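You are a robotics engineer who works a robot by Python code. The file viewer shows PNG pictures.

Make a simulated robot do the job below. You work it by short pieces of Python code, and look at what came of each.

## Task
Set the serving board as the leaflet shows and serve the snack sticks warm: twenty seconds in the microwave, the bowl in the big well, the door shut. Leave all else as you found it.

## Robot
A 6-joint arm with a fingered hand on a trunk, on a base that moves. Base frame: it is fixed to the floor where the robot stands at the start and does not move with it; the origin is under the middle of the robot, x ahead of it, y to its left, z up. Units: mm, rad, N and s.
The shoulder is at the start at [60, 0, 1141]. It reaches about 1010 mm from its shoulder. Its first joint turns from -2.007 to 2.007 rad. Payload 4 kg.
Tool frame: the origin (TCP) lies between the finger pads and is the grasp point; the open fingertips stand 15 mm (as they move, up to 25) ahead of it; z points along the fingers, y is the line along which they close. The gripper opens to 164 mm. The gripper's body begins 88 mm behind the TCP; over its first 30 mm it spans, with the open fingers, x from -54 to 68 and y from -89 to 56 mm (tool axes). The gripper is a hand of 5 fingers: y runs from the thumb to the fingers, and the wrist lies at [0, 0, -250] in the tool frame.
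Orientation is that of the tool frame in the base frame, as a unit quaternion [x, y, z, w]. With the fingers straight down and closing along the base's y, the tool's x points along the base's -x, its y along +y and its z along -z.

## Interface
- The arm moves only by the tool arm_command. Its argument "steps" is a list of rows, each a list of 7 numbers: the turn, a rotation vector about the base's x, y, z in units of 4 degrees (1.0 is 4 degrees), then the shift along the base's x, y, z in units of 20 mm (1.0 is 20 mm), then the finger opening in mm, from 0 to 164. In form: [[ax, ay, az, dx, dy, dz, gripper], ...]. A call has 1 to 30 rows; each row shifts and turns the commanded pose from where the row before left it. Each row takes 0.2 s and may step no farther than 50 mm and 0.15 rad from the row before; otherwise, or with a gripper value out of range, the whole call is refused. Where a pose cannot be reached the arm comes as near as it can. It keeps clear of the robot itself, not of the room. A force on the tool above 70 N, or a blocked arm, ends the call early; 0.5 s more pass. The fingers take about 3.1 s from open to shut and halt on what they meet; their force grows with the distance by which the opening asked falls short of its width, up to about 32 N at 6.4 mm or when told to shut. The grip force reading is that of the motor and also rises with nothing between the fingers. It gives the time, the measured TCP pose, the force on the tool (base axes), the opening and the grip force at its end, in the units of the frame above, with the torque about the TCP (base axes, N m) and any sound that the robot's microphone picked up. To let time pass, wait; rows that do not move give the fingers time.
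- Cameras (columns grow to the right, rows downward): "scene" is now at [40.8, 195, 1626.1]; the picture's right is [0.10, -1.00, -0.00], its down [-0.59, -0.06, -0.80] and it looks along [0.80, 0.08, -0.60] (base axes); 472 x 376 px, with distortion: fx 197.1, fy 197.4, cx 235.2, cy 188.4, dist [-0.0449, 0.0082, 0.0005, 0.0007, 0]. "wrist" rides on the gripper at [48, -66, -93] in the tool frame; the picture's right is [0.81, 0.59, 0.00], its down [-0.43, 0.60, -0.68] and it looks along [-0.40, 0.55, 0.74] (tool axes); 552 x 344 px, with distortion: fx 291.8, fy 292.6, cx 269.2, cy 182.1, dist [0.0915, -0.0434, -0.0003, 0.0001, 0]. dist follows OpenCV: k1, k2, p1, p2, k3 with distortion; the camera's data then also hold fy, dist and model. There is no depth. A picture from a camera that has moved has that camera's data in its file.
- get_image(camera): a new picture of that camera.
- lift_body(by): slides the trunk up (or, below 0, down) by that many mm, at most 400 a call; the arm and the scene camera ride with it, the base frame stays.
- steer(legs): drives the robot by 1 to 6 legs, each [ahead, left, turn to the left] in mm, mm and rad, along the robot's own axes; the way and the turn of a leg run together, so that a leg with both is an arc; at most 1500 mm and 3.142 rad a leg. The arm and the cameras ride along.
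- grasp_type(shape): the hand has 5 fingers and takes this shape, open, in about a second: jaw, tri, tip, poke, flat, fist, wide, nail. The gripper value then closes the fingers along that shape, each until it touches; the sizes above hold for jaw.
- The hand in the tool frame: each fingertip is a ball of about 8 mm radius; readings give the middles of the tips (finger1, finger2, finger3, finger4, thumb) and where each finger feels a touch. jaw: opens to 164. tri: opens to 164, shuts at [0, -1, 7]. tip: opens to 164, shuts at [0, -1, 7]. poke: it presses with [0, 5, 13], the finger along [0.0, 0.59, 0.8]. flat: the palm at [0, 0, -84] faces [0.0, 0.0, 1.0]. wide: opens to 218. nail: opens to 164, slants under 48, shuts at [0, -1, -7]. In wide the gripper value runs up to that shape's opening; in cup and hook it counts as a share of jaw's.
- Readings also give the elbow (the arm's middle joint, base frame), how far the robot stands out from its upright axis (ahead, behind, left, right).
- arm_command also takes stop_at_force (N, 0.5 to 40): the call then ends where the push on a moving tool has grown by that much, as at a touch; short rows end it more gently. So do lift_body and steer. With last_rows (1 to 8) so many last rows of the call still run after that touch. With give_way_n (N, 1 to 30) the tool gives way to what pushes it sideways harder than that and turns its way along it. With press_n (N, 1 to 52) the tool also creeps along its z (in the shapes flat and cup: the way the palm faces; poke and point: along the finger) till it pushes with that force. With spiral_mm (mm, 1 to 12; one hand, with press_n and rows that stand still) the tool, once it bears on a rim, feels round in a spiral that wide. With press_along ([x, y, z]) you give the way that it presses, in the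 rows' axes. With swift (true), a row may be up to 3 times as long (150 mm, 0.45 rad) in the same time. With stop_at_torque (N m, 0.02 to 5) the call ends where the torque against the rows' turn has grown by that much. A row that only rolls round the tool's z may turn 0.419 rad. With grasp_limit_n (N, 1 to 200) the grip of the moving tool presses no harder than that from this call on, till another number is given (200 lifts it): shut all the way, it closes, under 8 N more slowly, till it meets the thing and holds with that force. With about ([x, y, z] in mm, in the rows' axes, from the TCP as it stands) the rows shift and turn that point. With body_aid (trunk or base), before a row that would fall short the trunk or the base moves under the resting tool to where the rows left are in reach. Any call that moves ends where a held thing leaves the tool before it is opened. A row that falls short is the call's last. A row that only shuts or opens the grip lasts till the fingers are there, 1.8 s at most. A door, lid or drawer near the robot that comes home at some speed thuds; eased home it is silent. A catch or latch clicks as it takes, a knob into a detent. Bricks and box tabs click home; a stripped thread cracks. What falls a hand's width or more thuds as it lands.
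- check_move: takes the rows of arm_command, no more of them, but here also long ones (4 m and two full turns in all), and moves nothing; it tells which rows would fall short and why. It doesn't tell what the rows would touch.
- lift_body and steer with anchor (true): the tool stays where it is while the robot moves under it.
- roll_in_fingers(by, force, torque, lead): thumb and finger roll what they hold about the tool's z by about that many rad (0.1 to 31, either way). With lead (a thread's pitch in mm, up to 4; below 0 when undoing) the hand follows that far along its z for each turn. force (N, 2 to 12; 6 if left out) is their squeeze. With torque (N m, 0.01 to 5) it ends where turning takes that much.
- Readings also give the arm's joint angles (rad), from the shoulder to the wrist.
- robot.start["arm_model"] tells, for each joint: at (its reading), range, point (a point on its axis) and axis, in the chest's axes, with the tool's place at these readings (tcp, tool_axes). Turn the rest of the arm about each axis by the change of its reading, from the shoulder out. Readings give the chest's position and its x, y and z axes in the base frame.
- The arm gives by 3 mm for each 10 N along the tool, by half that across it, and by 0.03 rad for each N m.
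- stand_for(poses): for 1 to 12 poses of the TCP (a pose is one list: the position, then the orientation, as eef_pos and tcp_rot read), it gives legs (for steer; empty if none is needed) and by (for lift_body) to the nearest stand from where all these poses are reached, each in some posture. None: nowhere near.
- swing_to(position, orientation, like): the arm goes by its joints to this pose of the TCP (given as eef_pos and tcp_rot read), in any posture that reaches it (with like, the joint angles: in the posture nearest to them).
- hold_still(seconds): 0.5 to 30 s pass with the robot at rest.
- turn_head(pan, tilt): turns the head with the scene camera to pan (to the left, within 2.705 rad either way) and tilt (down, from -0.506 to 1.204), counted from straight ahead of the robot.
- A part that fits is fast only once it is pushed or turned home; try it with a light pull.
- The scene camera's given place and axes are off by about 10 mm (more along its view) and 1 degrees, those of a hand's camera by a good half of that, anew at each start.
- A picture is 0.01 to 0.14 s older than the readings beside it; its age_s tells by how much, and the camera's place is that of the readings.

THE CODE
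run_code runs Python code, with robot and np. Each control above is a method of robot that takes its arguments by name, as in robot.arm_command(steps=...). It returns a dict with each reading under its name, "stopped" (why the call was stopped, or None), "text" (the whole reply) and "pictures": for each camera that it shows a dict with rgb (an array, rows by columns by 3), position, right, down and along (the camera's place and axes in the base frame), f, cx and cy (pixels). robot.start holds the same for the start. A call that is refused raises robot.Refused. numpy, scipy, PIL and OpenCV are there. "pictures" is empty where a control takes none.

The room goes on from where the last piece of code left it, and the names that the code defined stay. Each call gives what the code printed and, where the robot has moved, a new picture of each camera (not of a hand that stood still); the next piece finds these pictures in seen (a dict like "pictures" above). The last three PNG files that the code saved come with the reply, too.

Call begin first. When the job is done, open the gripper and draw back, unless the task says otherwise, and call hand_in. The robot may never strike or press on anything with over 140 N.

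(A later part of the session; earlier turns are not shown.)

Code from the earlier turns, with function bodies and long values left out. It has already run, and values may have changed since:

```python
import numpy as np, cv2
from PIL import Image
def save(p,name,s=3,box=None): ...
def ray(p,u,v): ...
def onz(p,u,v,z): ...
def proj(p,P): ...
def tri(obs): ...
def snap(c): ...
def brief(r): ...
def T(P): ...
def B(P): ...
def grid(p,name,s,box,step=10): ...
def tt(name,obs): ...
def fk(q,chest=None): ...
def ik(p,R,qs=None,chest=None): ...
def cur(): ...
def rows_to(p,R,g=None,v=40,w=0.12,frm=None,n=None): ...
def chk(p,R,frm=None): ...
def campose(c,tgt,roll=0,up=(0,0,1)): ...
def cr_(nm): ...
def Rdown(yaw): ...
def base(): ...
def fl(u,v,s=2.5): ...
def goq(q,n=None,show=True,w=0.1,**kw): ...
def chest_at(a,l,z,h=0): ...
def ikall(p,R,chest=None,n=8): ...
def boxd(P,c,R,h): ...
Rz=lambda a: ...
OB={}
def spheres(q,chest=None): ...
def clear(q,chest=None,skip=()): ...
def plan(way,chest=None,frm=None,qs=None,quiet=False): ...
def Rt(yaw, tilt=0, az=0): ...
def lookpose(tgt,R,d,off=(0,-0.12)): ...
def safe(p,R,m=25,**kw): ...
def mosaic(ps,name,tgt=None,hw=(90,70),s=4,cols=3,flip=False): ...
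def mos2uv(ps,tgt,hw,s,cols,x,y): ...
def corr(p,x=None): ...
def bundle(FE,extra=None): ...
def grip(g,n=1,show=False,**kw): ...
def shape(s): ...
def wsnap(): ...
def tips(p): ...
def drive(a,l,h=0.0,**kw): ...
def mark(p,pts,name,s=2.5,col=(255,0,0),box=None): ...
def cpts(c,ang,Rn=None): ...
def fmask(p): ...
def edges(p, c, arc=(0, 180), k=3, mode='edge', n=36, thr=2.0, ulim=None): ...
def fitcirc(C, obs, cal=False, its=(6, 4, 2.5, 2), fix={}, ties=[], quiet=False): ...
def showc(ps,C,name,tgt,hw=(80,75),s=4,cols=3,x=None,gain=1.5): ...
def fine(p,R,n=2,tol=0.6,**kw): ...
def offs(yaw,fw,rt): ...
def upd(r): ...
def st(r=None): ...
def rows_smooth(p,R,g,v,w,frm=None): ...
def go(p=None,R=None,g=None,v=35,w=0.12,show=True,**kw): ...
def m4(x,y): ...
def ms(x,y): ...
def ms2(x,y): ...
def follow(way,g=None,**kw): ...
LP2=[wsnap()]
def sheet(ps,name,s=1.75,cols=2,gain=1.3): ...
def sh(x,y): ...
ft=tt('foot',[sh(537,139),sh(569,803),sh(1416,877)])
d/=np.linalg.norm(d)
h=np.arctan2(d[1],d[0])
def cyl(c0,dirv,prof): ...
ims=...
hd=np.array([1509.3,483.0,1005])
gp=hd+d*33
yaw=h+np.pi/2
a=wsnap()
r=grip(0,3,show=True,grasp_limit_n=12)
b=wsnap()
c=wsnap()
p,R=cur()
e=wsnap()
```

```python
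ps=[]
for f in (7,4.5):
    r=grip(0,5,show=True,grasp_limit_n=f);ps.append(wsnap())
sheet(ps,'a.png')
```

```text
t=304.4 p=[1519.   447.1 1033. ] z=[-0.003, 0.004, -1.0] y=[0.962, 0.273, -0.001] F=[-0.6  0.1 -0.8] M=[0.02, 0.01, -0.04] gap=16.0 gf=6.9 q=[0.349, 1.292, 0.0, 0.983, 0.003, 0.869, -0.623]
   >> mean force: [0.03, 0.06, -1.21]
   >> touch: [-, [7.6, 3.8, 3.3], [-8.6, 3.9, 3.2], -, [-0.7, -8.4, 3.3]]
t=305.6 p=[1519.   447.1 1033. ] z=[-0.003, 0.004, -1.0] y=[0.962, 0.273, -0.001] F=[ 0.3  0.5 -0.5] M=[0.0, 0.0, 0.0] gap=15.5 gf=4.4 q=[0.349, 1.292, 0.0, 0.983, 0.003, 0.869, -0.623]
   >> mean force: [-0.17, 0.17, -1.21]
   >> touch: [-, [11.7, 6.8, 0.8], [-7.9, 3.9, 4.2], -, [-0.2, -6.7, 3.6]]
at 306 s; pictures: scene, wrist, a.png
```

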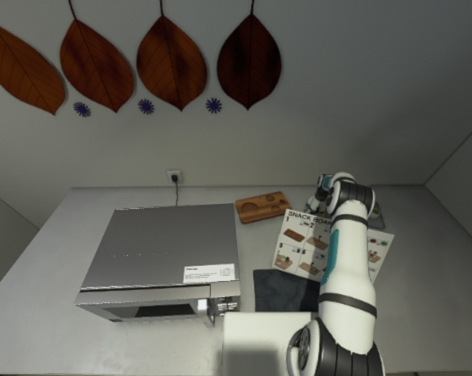

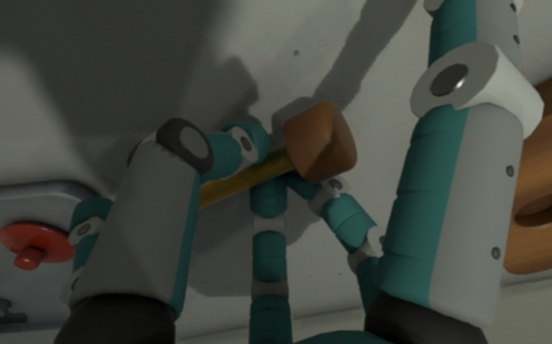

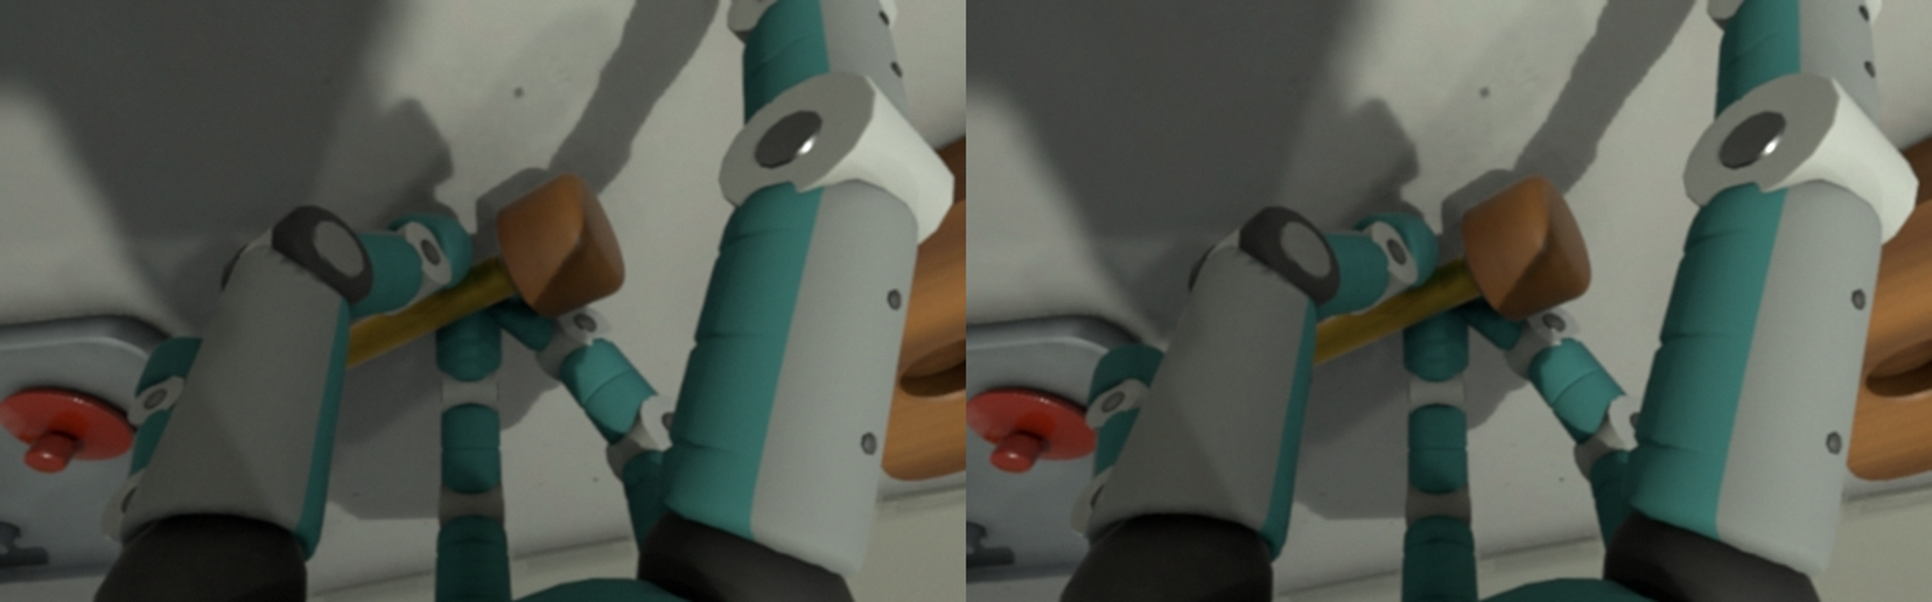

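```python
ps=[]
for f in (3,2):
    r=grip(0,8,show=True,grasp_limit_n=f);ps.append(wsnap())
sheet(ps,'a.png')
```

```text
t=307.3 p=[1519.   447.1 1033. ] z=[-0.003, 0.004, -1.0] y=[0.962, 0.273, -0.001] F=[-0.2 -0.8 -1.5] M=[0.02, 0.03, -0.02] gap=13.5 gf=3.3 q=[0.349, 1.292, 0.0, 0.983, 0.003, 0.869, -0.623]
   >> mean force: [0.1, -0.13, -1.27]
   >> touch: [-, [14.2, 9.8, 1.0], [-8.4, 4.3, 5.7], -, [-0.1, -6.4, 3.9]]
t=309.0 p=[1519.1  447.2 1033.1] z=[-0.002, 0.001, -1.0] y=[0.962, 0.273, -0.001] F=[-0.1  0.2 -1.1] M=[0.02, 0.01, 0.03] gap=14.8 gf=2.3 q=[0.349, 1.292, 0.0, 0.983, 0.002, 0.869, -0.623]
   >> mean force: [0.18, -0.03, -1.11]
   >> touch: [-, [16.1, 12.3, -1.9], [-8.5, 3.9, 6.2], -, [-0.2, -7.9, 4.6]]
at 309 s; pictures: scene, wrist, a.png
```

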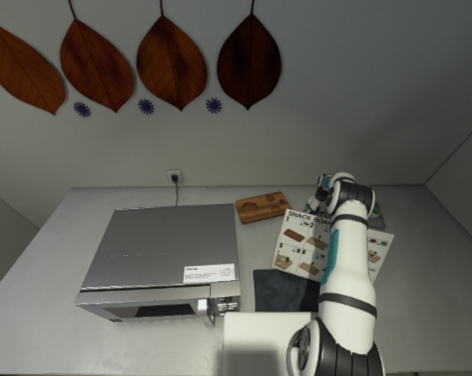

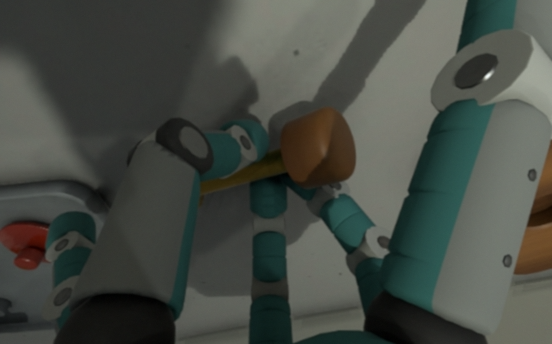

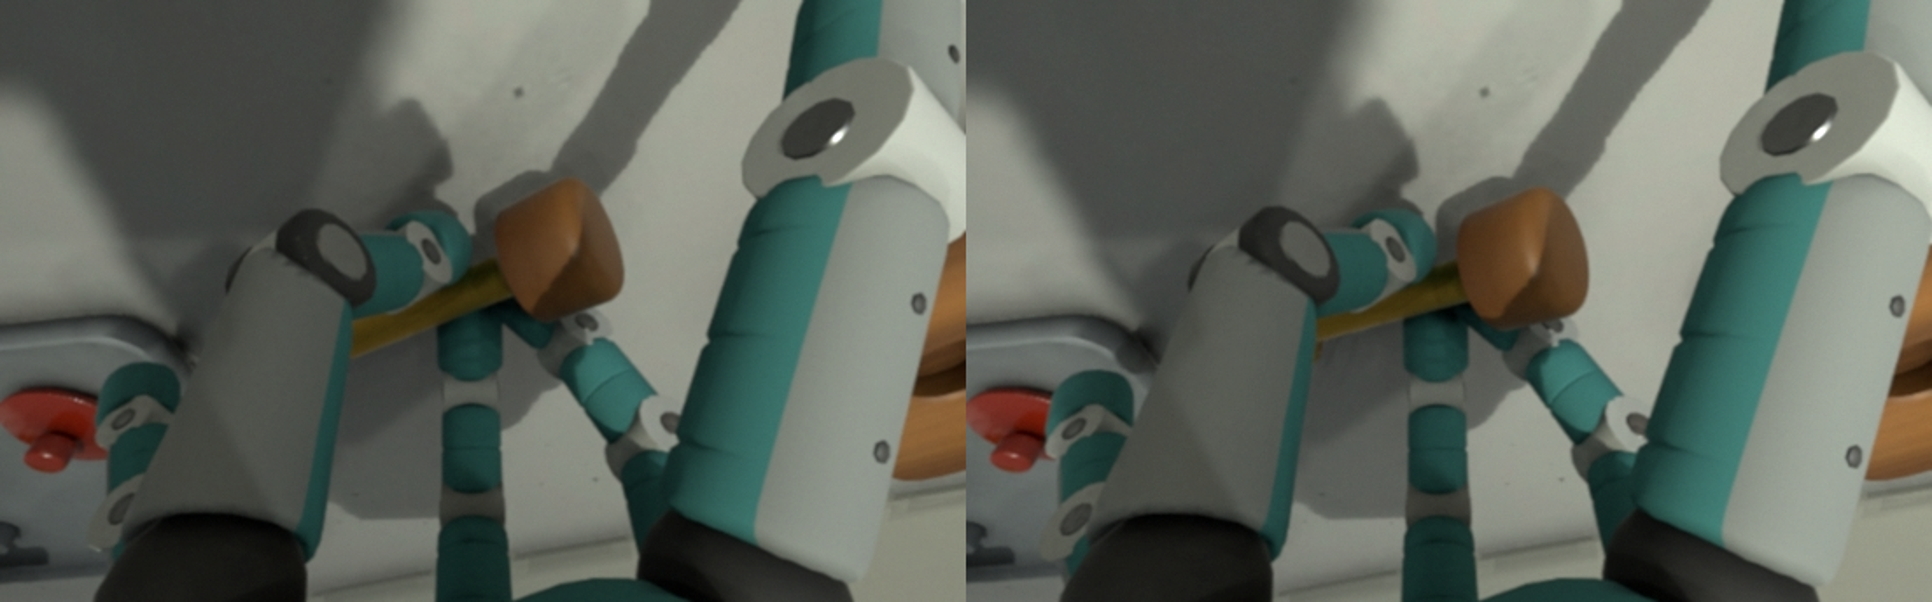

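```python
ps=[]
for dz in (15,15):
    p,R=cur();go(p+[0,0,dz]+d*2,R,v=3,show=False);upd(robot.hold_still(seconds=3));st();ps.append(wsnap())
sheet(ps,'a.png')
```

```text
t=313.9 p=[1521.3  444.6 1048.4] z=[-0.002, 0.001, -1.0] y=[0.962, 0.273, -0.001] F=[ 0.5 -0.6 -1.4] M=[-0.01, 0.04, 0.02] gap=14.8 gf=2.2 q=[0.353, 1.264, 0.0, 0.995, 0.002, 0.883, -0.627]
   >> mean force: [0.15, 0.09, -1.07]
   >> touch: [-, [13.6, 11.3, -2.8], [-7.3, 4.0, 7.7], -, [0.1, -6.3, 5.8]]
t=319.2 p=[1521.7  442.  1063.4] z=[0.006, 0.003, -1.0] y=[0.962, 0.271, 0.007] F=[ 0.1  0.6 -0.2] M=[0.03, -0.0, 0.0] gap=14.6 gf=2.0 q=[0.356, 1.229, 0.0, 1.021, 0.005, 0.887, -0.632]
   >> mean force: [0.1, 0.07, -0.87]
   >> touch: [-, [10.2, 7.9, 1.9], [-5.1, 4.3, 7.8], -, [1.1, -7.1, 5.5]]
at 319 s; pictures: scene, wrist, a.png
```

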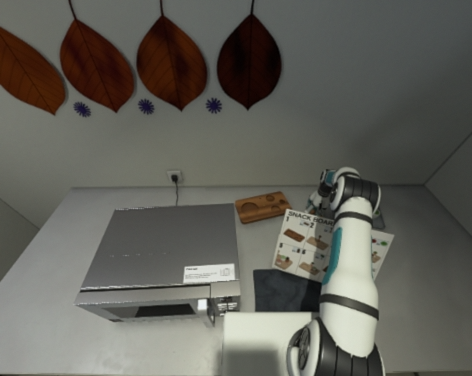

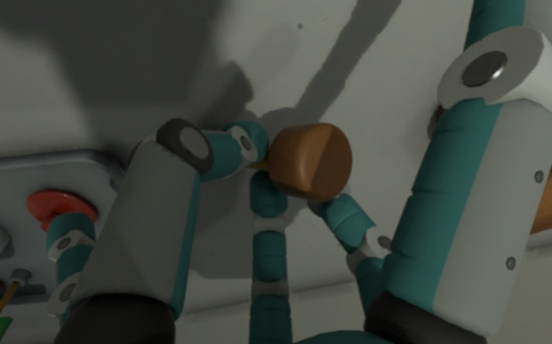

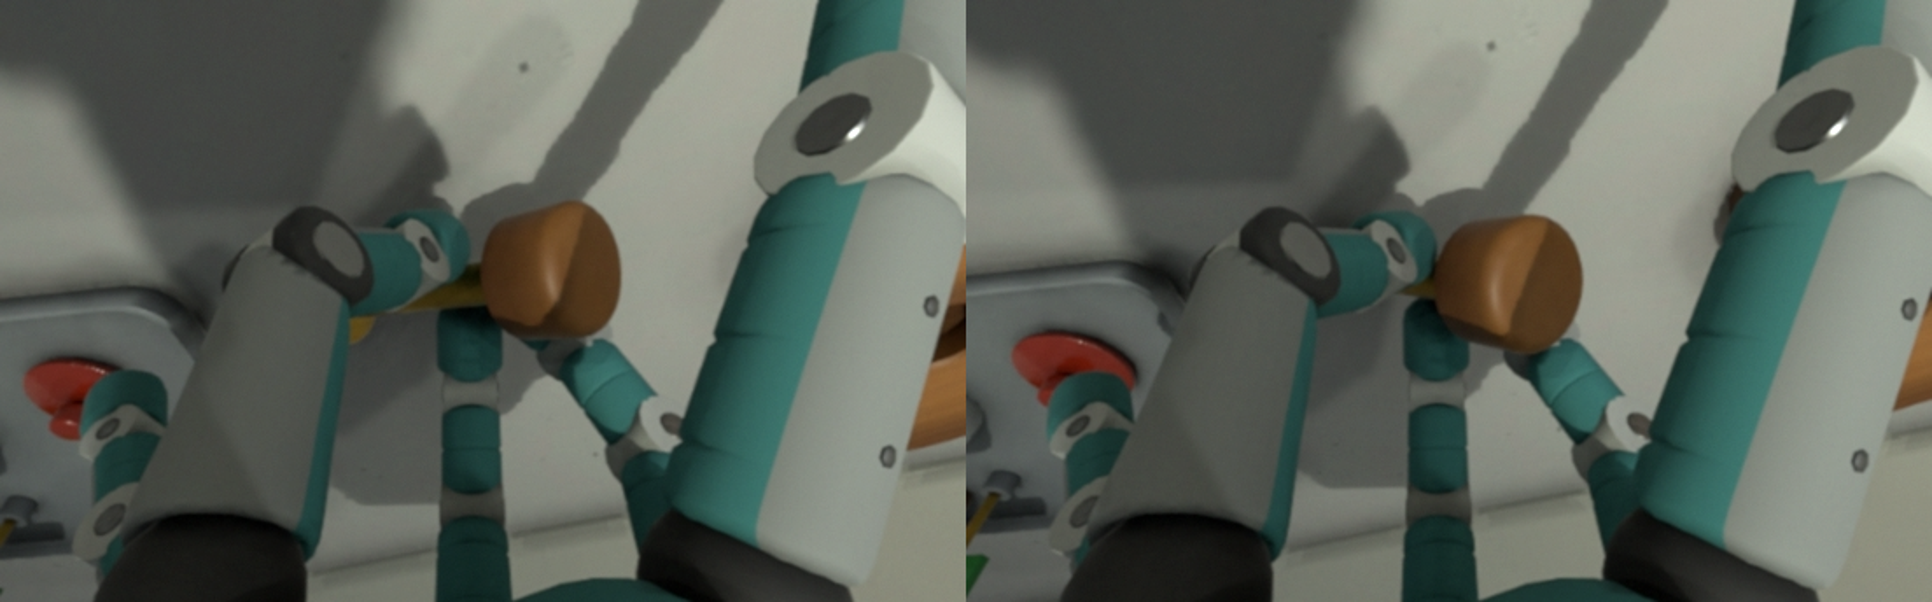

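```python
ps=[]
for dz,dx in ((10,10),(8,12)):
    p,R=cur();go(p+[0,0,dz]+d*dx,R,v=2.5,show=False);upd(robot.hold_still(seconds=3));st();ps.append(wsnap())
sheet(ps,'a.png')
robot.turn_head(pan=-0.4,tilt=0.8);save(snap('scene'),'b.png',8,(190,150,300,240))
```

```text
!! 321.7 stopped in row 9: the held thing left the tool; the commanded pose is now the measured one
t=324.7 p=[1524.2  433.2 1074.5] z=[0.006, 0.003, -1.0] y=[0.962, 0.271, 0.007] F=[-0.1  0.1  1. ] M=[0.01, 0.01, -0.02] gap=0.2 gf=1.8 q=[0.367, 1.227, 0.0, 0.993, 0.005, 0.915, -0.644]
   >> mean force: [-0.12, 0.29, 0.12]
t=329.9 p=[1527.7  421.2 1082.7] z=[0.006, 0.003, -1.0] y=[0.962, 0.271, 0.007] F=[0.4 0.2 0.3] M=[0.01, 0.0, 0.0] gap=0.2 gf=1.7 q=[0.382, 1.234, 0.0, 0.955, 0.005, 0.946, -0.658]
   >> mean force: [-0.09, 0.14, 0.07]
at 331 s; pictures: scene, wrist, a.png, b.png
```

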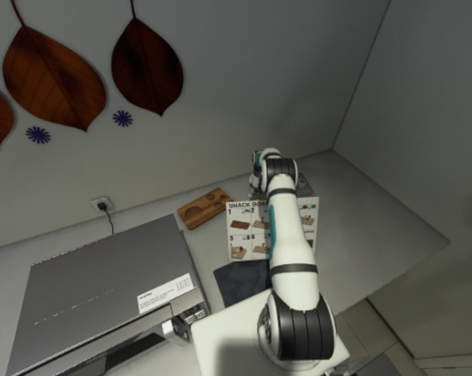

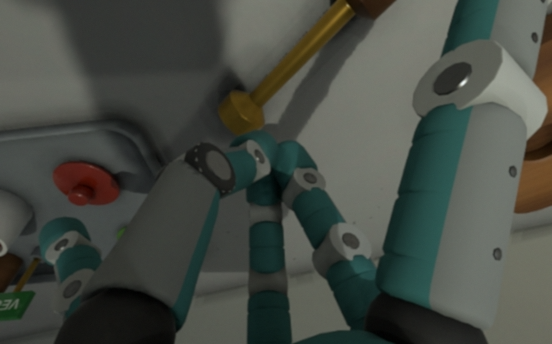

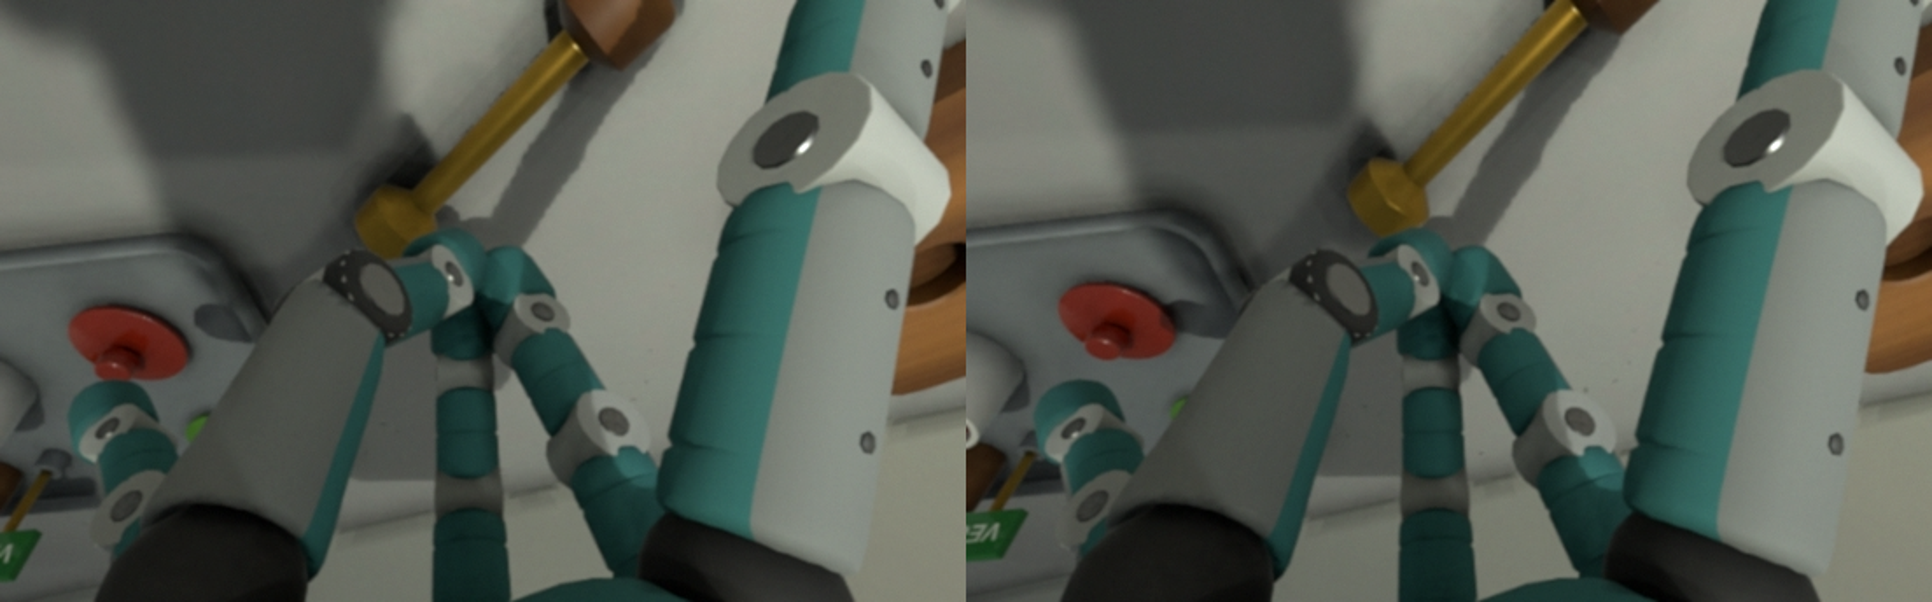

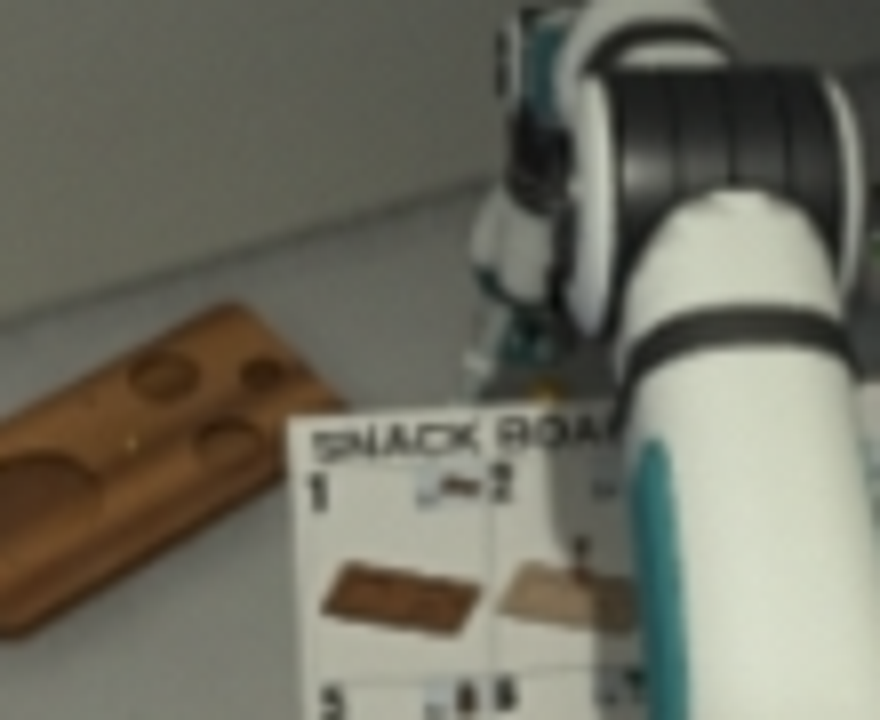

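```python
robot.turn_head(pan=0,tilt=0.8)
grip(120,3,grasp_limit_n=12)
LP3=[]
for p,yaw in (([1510,450,1150],0.3),([1510,480,1140],-0.8),([1520,470,1140],-2.0)):
    if safe(p,Rt(yaw),show=False): LP3.append(wsnap())
st();sheet(LP3,'a.png')
```

```text
t=341.4 p=[1520.9  470.6 1139.4] z=[-0.002, -0.002, -1.0] y=[-0.421, -0.907, 0.003] F=[-0.5  0.7  0.9] M=[0.03, 0.02, 0.03] gap=118.1 gf=0.1 q=[0.316, 1.054, 0.0, 1.147, -0.002, 0.939, 1.691]
at 341 s; pictures: scene, wrist, a.png
```

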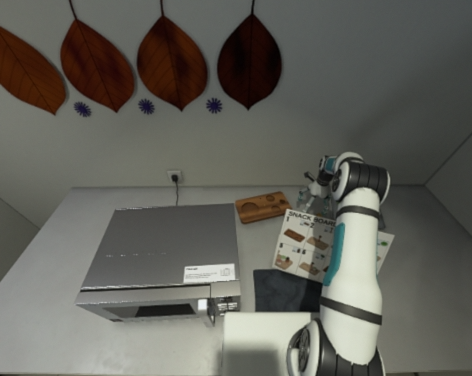

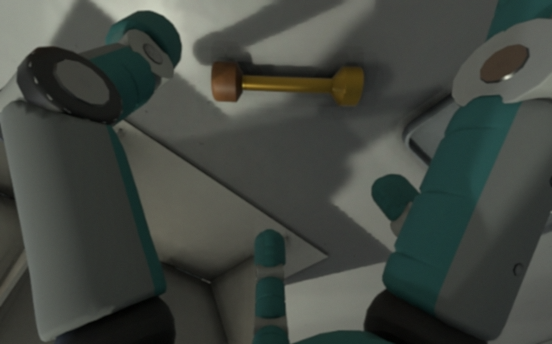

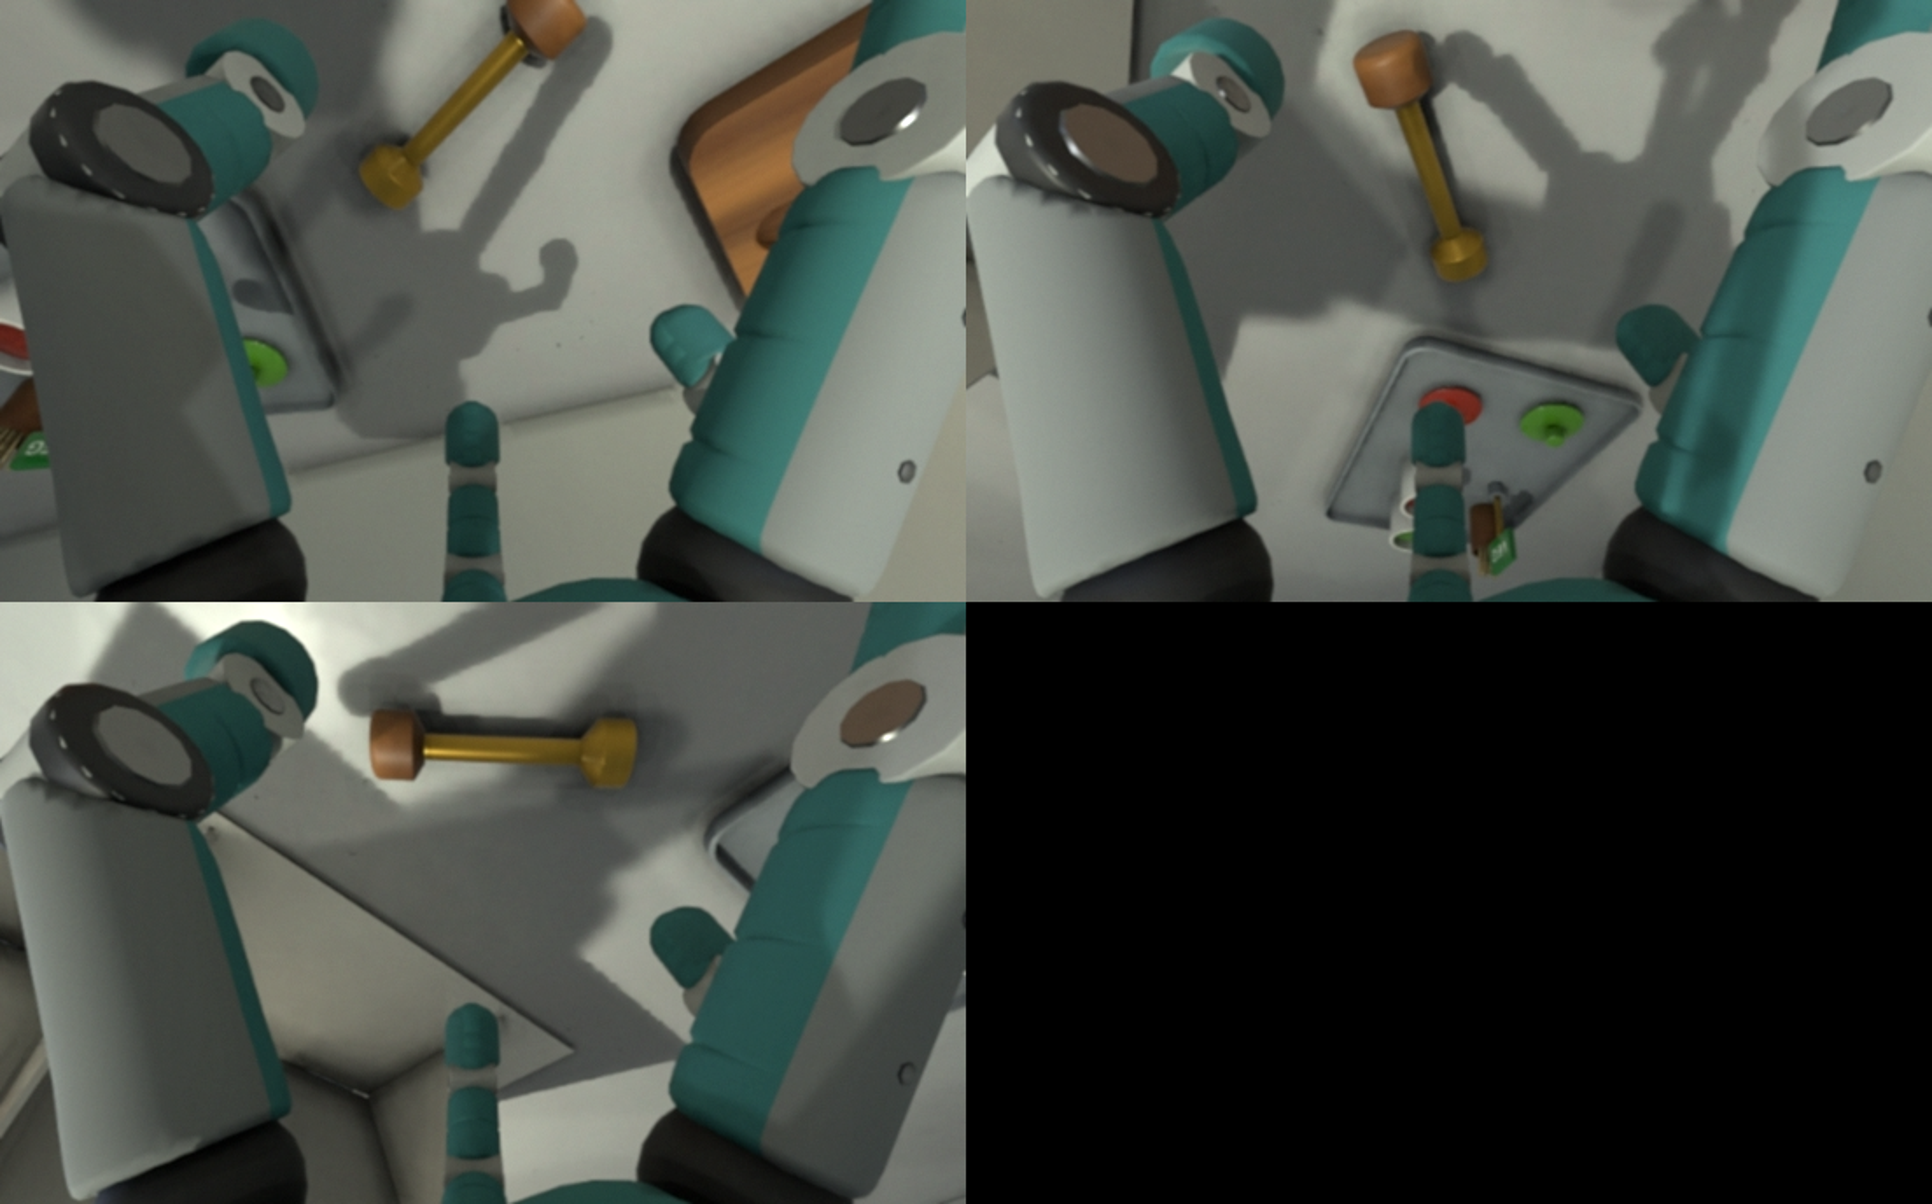

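```python
hd=tt('head',[sh(546,22),sh(1393,69),sh(396,745)])
ft=tt('foot',[sh(391,178),sh(1460,256),sh(613,753)])
hd=(hd+T(onz(*sh(1393,69),1005))+T(onz(*sh(396,745),1005)))/3;hd[2]=1005
ft=(ft+T(onz(*sh(1460,256),1005))+T(onz(*sh(613,753),1005)))/3
d=ft-hd;print(hd,np.linalg.norm(d));d[2]=0;d/=np.linalg.norm(d);h=np.arctan2(d[1],d[0]);print(h)
print(T(onz(*sh(575,1050),992)))
OB['parts']=(np.array([1585,110,1030.]),np.eye(3),np.array([65,65,45.]))
def Rside(az,pitch=np.pi/2):
    # start: fingers down with y at heading az+pi ; pitch so that fingers point toward az, y down
    return Rt(az+np.pi,pitch,az)
for bl in (60,120,180):
  ch=chest_at(812,bl,1458)
  for az in (1.1,1.3,1.5):
    F=np.array([1545,440,1108.])
    way=[(hd+[0,0,7],Rt(h)),(hd+[0,0,30],Rt(h)),([1545,470,1040],Rside(az,0)),([1545,460,1090],Rside(az,0.6)),(F+[0,0,10],Rside(az,1.1)),(F,Rside(az))]
    q,e=ik(hd+[0,0,100],Rt(h),[-0.4,1.1,0,1.1,0,0.9,1.5],ch)
    print(bl,az,end=' ');plan(way,ch,(hd+[0,0,100],Rt(h)),q)
```

```text
head [1490.6  493.6 1007.5] [2.0, 1.9, 0.1]
foot [1536.4  398.9 1005.2] [0.3, 0.4, 0.3]
[1489.7  493.7 1005. ] 105.81334382728309
-1.1139573884306406
[1297.3  237.9  992. ]
60 1.1 plan err 98.1 [-0.25, 2.1, 0.0, 0.03, 2.01, 1.11, 0.87] {'leaf': (17, 'fore'), 'wall': (51, 'f0'), 'table': (10, 'f2'), 'parts': (-6, 'fore')}
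60 1.3 plan err 35.8 [-0.23, 1.6, 0.0, 0.91, 1.98, 1.28, 0.58] {'leaf': (17, 'fore'), 'wall': (119, 'f0'), 'table': (10, 'f2'), 'parts': (3, 'fore')}
60 1.5 plan err 35.8 [-0.2, 1.82, 0.0, 0.44, 1.74, 1.37, 0.86] {'leaf': (17, 'fore'), 'wall': (122, 'f0'), 'table': (10, 'f2'), 'parts': (-19, 'fore')}
120 1.1 plan err 107.7 [-0.15, 2.11, 0.0, 0.03, 1.94, 1.21, 0.9] {'leaf': (1, 'elbow'), 'wall': (43, 'f0'), 'table': (8, 'f4'), 'parts': (-14, 'fore')}
120 1.3 plan err 13.4 [-0.13, 1.57, 0.0, 0.97, 1.91, 1.35, 0.56] {'leaf': (39, 'fore'), 'wall': (119, 'f0'), 'table': (8, 'f4'), 'parts': (3, 'fore')}
120 1.5 plan err 13.4 [-0.11, 1.72, 0.0, 0.64, 1.7, 1.41, 0.78] {'leaf': (39, 'fore'), 'wall': (121, 'f0'), 'table': (8, 'f4'), 'parts': (-13, 'fore')}
180 1.1 plan err 0.0 [-0.07, 1.47, 0.0, 1.24, 2.06, 1.35, 0.38] {'leaf': (40, 'fore'), 'wall': (119, 'f0'), 'table': (8, 'f4'), 'parts': (48, 'fore')}
180 1.3 plan err 0.0 [-0.03, 1.56, 0.0, 1.0, 1.83, 1.41, 0.56] {'leaf': (50, 'elbow'), 'wall': (118, 'f0'), 'table': (8, 'f4'), 'parts': (3, 'fore')}
180 1.5 plan err 28.2 [-0.03, 1.62, 0.0, 0.81, 1.65, 1.41, 0.71] {'leaf': (51, 'fore'), 'wall': (121, 'f0'), 'table': (8, 'f4'), 'parts': (1, 'fore')}
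at 341 s; pictures: none, as the robot has not moved
```

```python
for bl in (190,230,270):
  ch=chest_at(812,bl,1458)
  for az,F in ((0.95,[1545,440,1108.]),(1.05,[1545,440,1108.]),(1.05,[1530,450,1108.])):
    F=np.array(F)
    way=[(hd+[0,0,7],Rt(h)),(hd+[0,0,30],Rt(h)),([1545,470,1040],Rside(az,0)),([1545,460,1090],Rside(az,0.6)),(F+[0,0,10],Rside(az,1.1)),(F,Rside(az)),(F-50*Rside(az)[:,2],Rside(az))]
    q,e=ik(hd+[0,0,100],Rt(h),[-0.4,1.1,0,1.1,0,0.9,1.5],ch)
    print(bl,az,F,end=' ');plan(way,ch,(hd+[0,0,100],Rt(h)),q)
safe([1500,560,1330],Rt(h),show=False)
drive(800,230);st()
```

```text
190 0.95 [1545.  440. 1108.] plan err 0.0 [-0.01, 1.38, 0.0, 1.49, 2.19, 1.41, 0.22] {'leaf': (20, 'fore'), 'wall': (124, 'f0'), 'table': (8, 'f4'), 'parts': (84, 'fore')}
190 1.05 [1545.  440. 1108.] plan err 0.0 [0.02, 1.41, 0.0, 1.39, 2.05, 1.41, 0.3] {'leaf': (33, 'fore'), 'wall': (120, 'f0'), 'table': (8, 'f4'), 'parts': (60, 'fore')}
190 1.05 [1530.  450. 1108.] plan err 2.9 [-0.0, 1.39, 0.0, 1.45, 2.07, 1.41, 0.26] {'leaf': (24, 'fore'), 'wall': (120, 'f0'), 'table': (8, 'f4'), 'parts': (77, 'fore')}
230 0.95 [1545.  440. 1108.] plan err 3.8 [0.07, 1.38, 0.0, 1.49, 2.1, 1.41, 0.24] {'leaf': (19, 'fore'), 'wall': (124, 'f0'), 'table': (8, 'f4'), 'parts': (84, 'fore')}
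230 1.05 [1545.  440. 1108.] plan err 5.0 [0.09, 1.4, 0.0, 1.39, 1.97, 1.41, 0.32] {'leaf': (32, 'fore'), 'wall': (120, 'f0'), 'table': (8, 'f4'), 'parts': (60, 'fore')}
230 1.05 [1530.  450. 1108.] plan err 8.3 [0.08, 1.38, 0.0, 1.46, 1.99, 1.41, 0.28] {'leaf': (23, 'fore'), 'wall': (120, 'f0'), 'table': (8, 'f4'), 'parts': (77, 'fore')}
270 0.95 [1545.  440. 1108.] plan err 7.8 [0.14, 1.37, 0.0, 1.48, 2.02, 1.41, 0.26] {'leaf': (18, 'fore'), 'wall': (124, 'f0'), 'table': (8, 'f4'), 'parts': (84, 'fore')}
270 1.05 [1545.  440. 1108.] plan err 10.6 [0.17, 1.4, 0.0, 1.38, 1.9, 1.41, 0.34] {'leaf': (30, 'fore'), 'wall': (120, 'f0'), 'table': (8, 'f4'), 'parts': (60, 'fore')}
270 1.05 [1530.  450. 1108.] plan err 13.4 [0.15, 1.37, 0.0, 1.45, 1.92, 1.41, 0.3] {'leaf': (21, 'fore'), 'wall': (120, 'f0'), 'table': (8, 'f4'), 'parts': (77, 'fore')}
NOT MOVED [1500  560 1330]
plan err 0.0 [0.19, 0.67, 0.0, 1.32, 0.0, 1.15, 0.92] {'leaf': (20, 'f3'), 'wall': (145, 'f0')}
base (array([797.9, 226.7]), 0.009) None 2.9
t=344.3 p=[1507.7   23.  1140.5] z=[-0.0, -0.002, -1.0] y=[-0.411, -0.912, 0.002] F=[ 0.1  0.4 -0.6] M=[0.04, 0.05, -0.01] gap=118.1 gf=0.0 q=[0.314, 1.052, 0.0, 1.148, -0.002, 0.939, 1.689]
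at 344 s; pictures: scene, wrist
```

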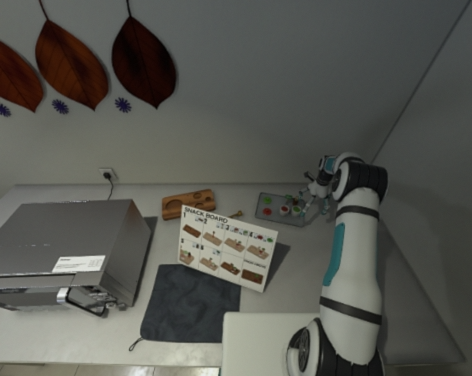

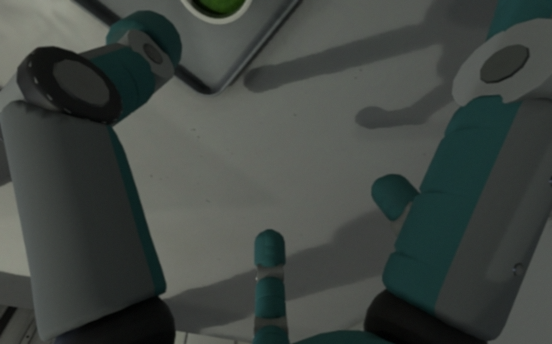

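```python
def safe(p,R,m=20,**kw):
    e,c,q=plan([(p,R)],quiet=True)
    if e>2 or c<m: plan([(p,R)]);raise RuntimeError('unsafe move %s'%np.array(p))
    r=go(p,R,**kw)
    if r['stopped']: raise RuntimeError(r['stopped'])
    return r
safe([1510,30,1200],cur()[1],show=False)
drive(812,190)
safe([1510,300,1180],Rt(h),show=False,g=44)
safe(hd+[0,0,130],Rt(h),show=False);grip(44,2);a=wsnap()
fine(hd+[0,0,50],Rt(h),v=15);b=wsnap()
pts=cyl(hd,d,[(-11,14),(9,15),(99,15),(113,15)])
Image.fromarray(np.hstack([mark(corr(q),pts,None,3,box=(150,0,450,250)) for q in (a,b)])).save('a.png')
```

```text
base (array([818.1, 187.6]), 0.002) None 1.3
t=356.7 p=[1489.6  495.  1056.2] z=[0.004, 0.001, -1.0] y=[0.448, -0.894, 0.0] F=[-0.2  0.6 -0.9] M=[-0.02, -0.02, 0.02] gap=42.7 gf=0.0 q=[-0.463, 1.237, 0.0, 1.025, 0.002, 0.874, 1.567]
at 357 s; pictures: scene, wrist, a.png
```

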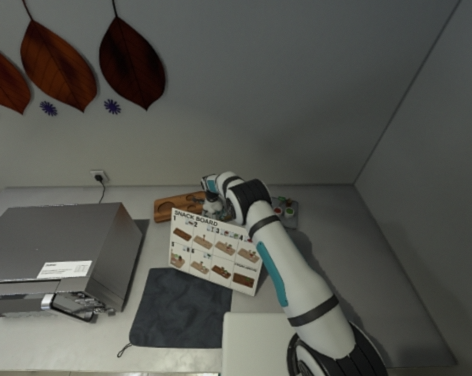

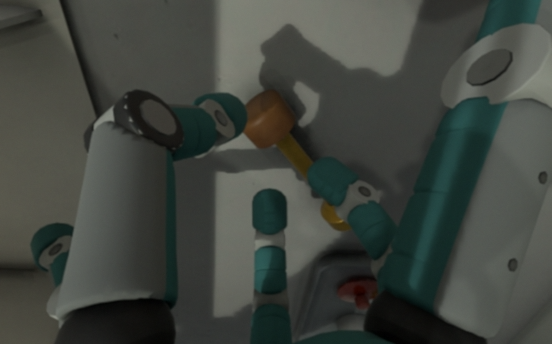

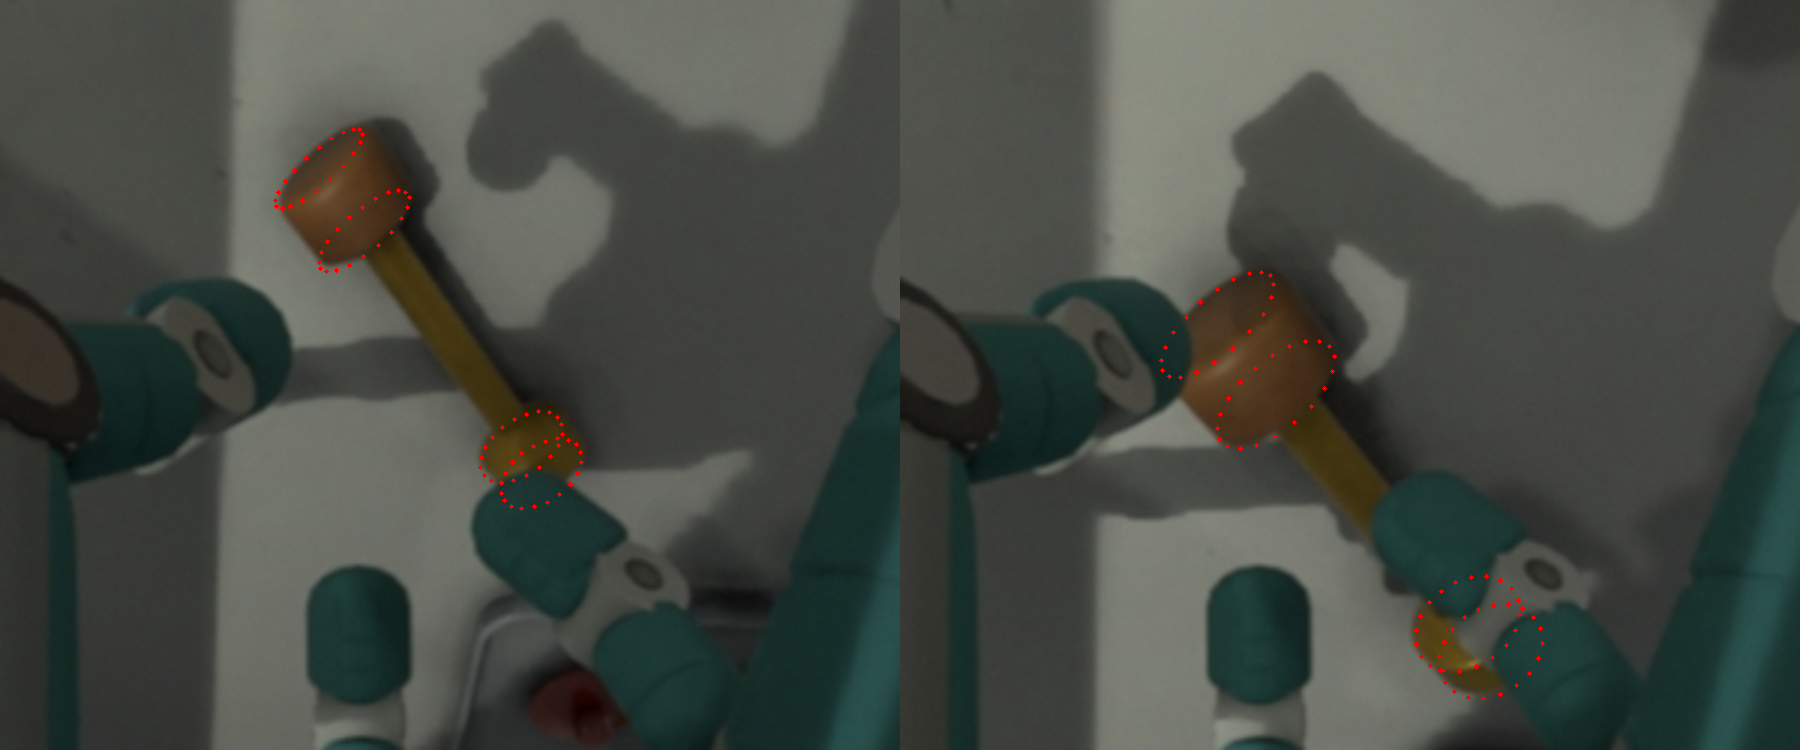

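```python
R=Rt(h,0.03,h+np.pi/2)
fine(hd+[0,0,6],R,v=6,stop_at_force=3);a=wsnap()
grip(32,2)
r=grip(0,4,show=True,grasp_limit_n=3.5);print(r['fingertips']);b=wsnap()
assert r['finger_gap']>12
p,R=cur();go(p+[0,0,13],R,v=3);c=wsnap()
r=grip(0,4,show=True,grasp_limit_n=14);print(r['fingertips']);e=wsnap()
sheet([a,b,c,e],'a.png')
```

```text
t=360.1 p=[1490.2  495.3 1012.9] z=[0.032, 0.013, -0.999] y=[0.446, -0.895, 0.003] F=[-0.1 -0.  -0.2] M=[-0.03, 0.04, 0.01] gap=42.7 gf=0.0 q=[-0.464, 1.316, 0.0, 0.995, 0.0, 0.794, 1.571]
t=363.1 p=[1491.1  495.7 1013.5] z=[0.034, 0.018, -0.999] y=[0.446, -0.895, -0.001] F=[0.6 0.5 1.3] M=[0.12, -0.15, 0.01] gap=24.8 gf=3.7 q=[-0.463, 1.312, 0.0, 1.002, 0.002, 0.785, 1.569]
   >> mean force: [0.18, -0.07, 0.69]
   >> touch: [[104.9, -34.1, 2.7], [8.2, 13.6, 6.5], [-6.8, 13.2, 7.0], -, [-0.5, -12.1, 6.9]]
[[103.1, -33.7, -4.9], [13.1, 17.2, 7.1], [-12.9, 16.7, 6.9], [-102.9, -32.4, -3.7], [0.4, -18.7, 6.6]]
t=364.9 p=[1490.   495.1 1025.7] z=[0.03, 0.016, -0.999] y=[0.446, -0.895, -0.001] F=[ 0.1  0.1 -1.4] M=[0.06, 0.03, 0.0] gap=23.7 gf=3.0 q=[-0.463, 1.285, 0.0, 1.019, 0.002, 0.801, 1.567]
   >> touch: [-, [8.1, 14.0, 7.2], [-6.8, 14.7, 7.1], -, [0.3, -12.9, 7.4]]
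t=365.9 p=[1490.1  495.1 1025.7] z=[0.03, 0.016, -0.999] y=[0.446, -0.895, -0.001] F=[-0.5 -0.5 -2.2] M=[0.07, 0.02, 0.01] gap=24.8 gf=14.0 q=[-0.463, 1.285, 0.0, 1.019, 0.002, 0.801, 1.569]
   >> mean force: [-0.56, 0.03, -1.26]
   >> touch: [-, [8.3, 13.1, 7.0], [-8.5, 12.5, 6.2], -, [-0.1, -12.6, 6.4]]
[[92.6, -29.5, 4.7], [11.7, 17.4, 5.7], [-11.7, 15.6, 7.4], [-92.2, -30.1, 4.1], [-0.4, -17.1, 6.9]]
at 366 s; pictures: scene, wrist, a.png
```

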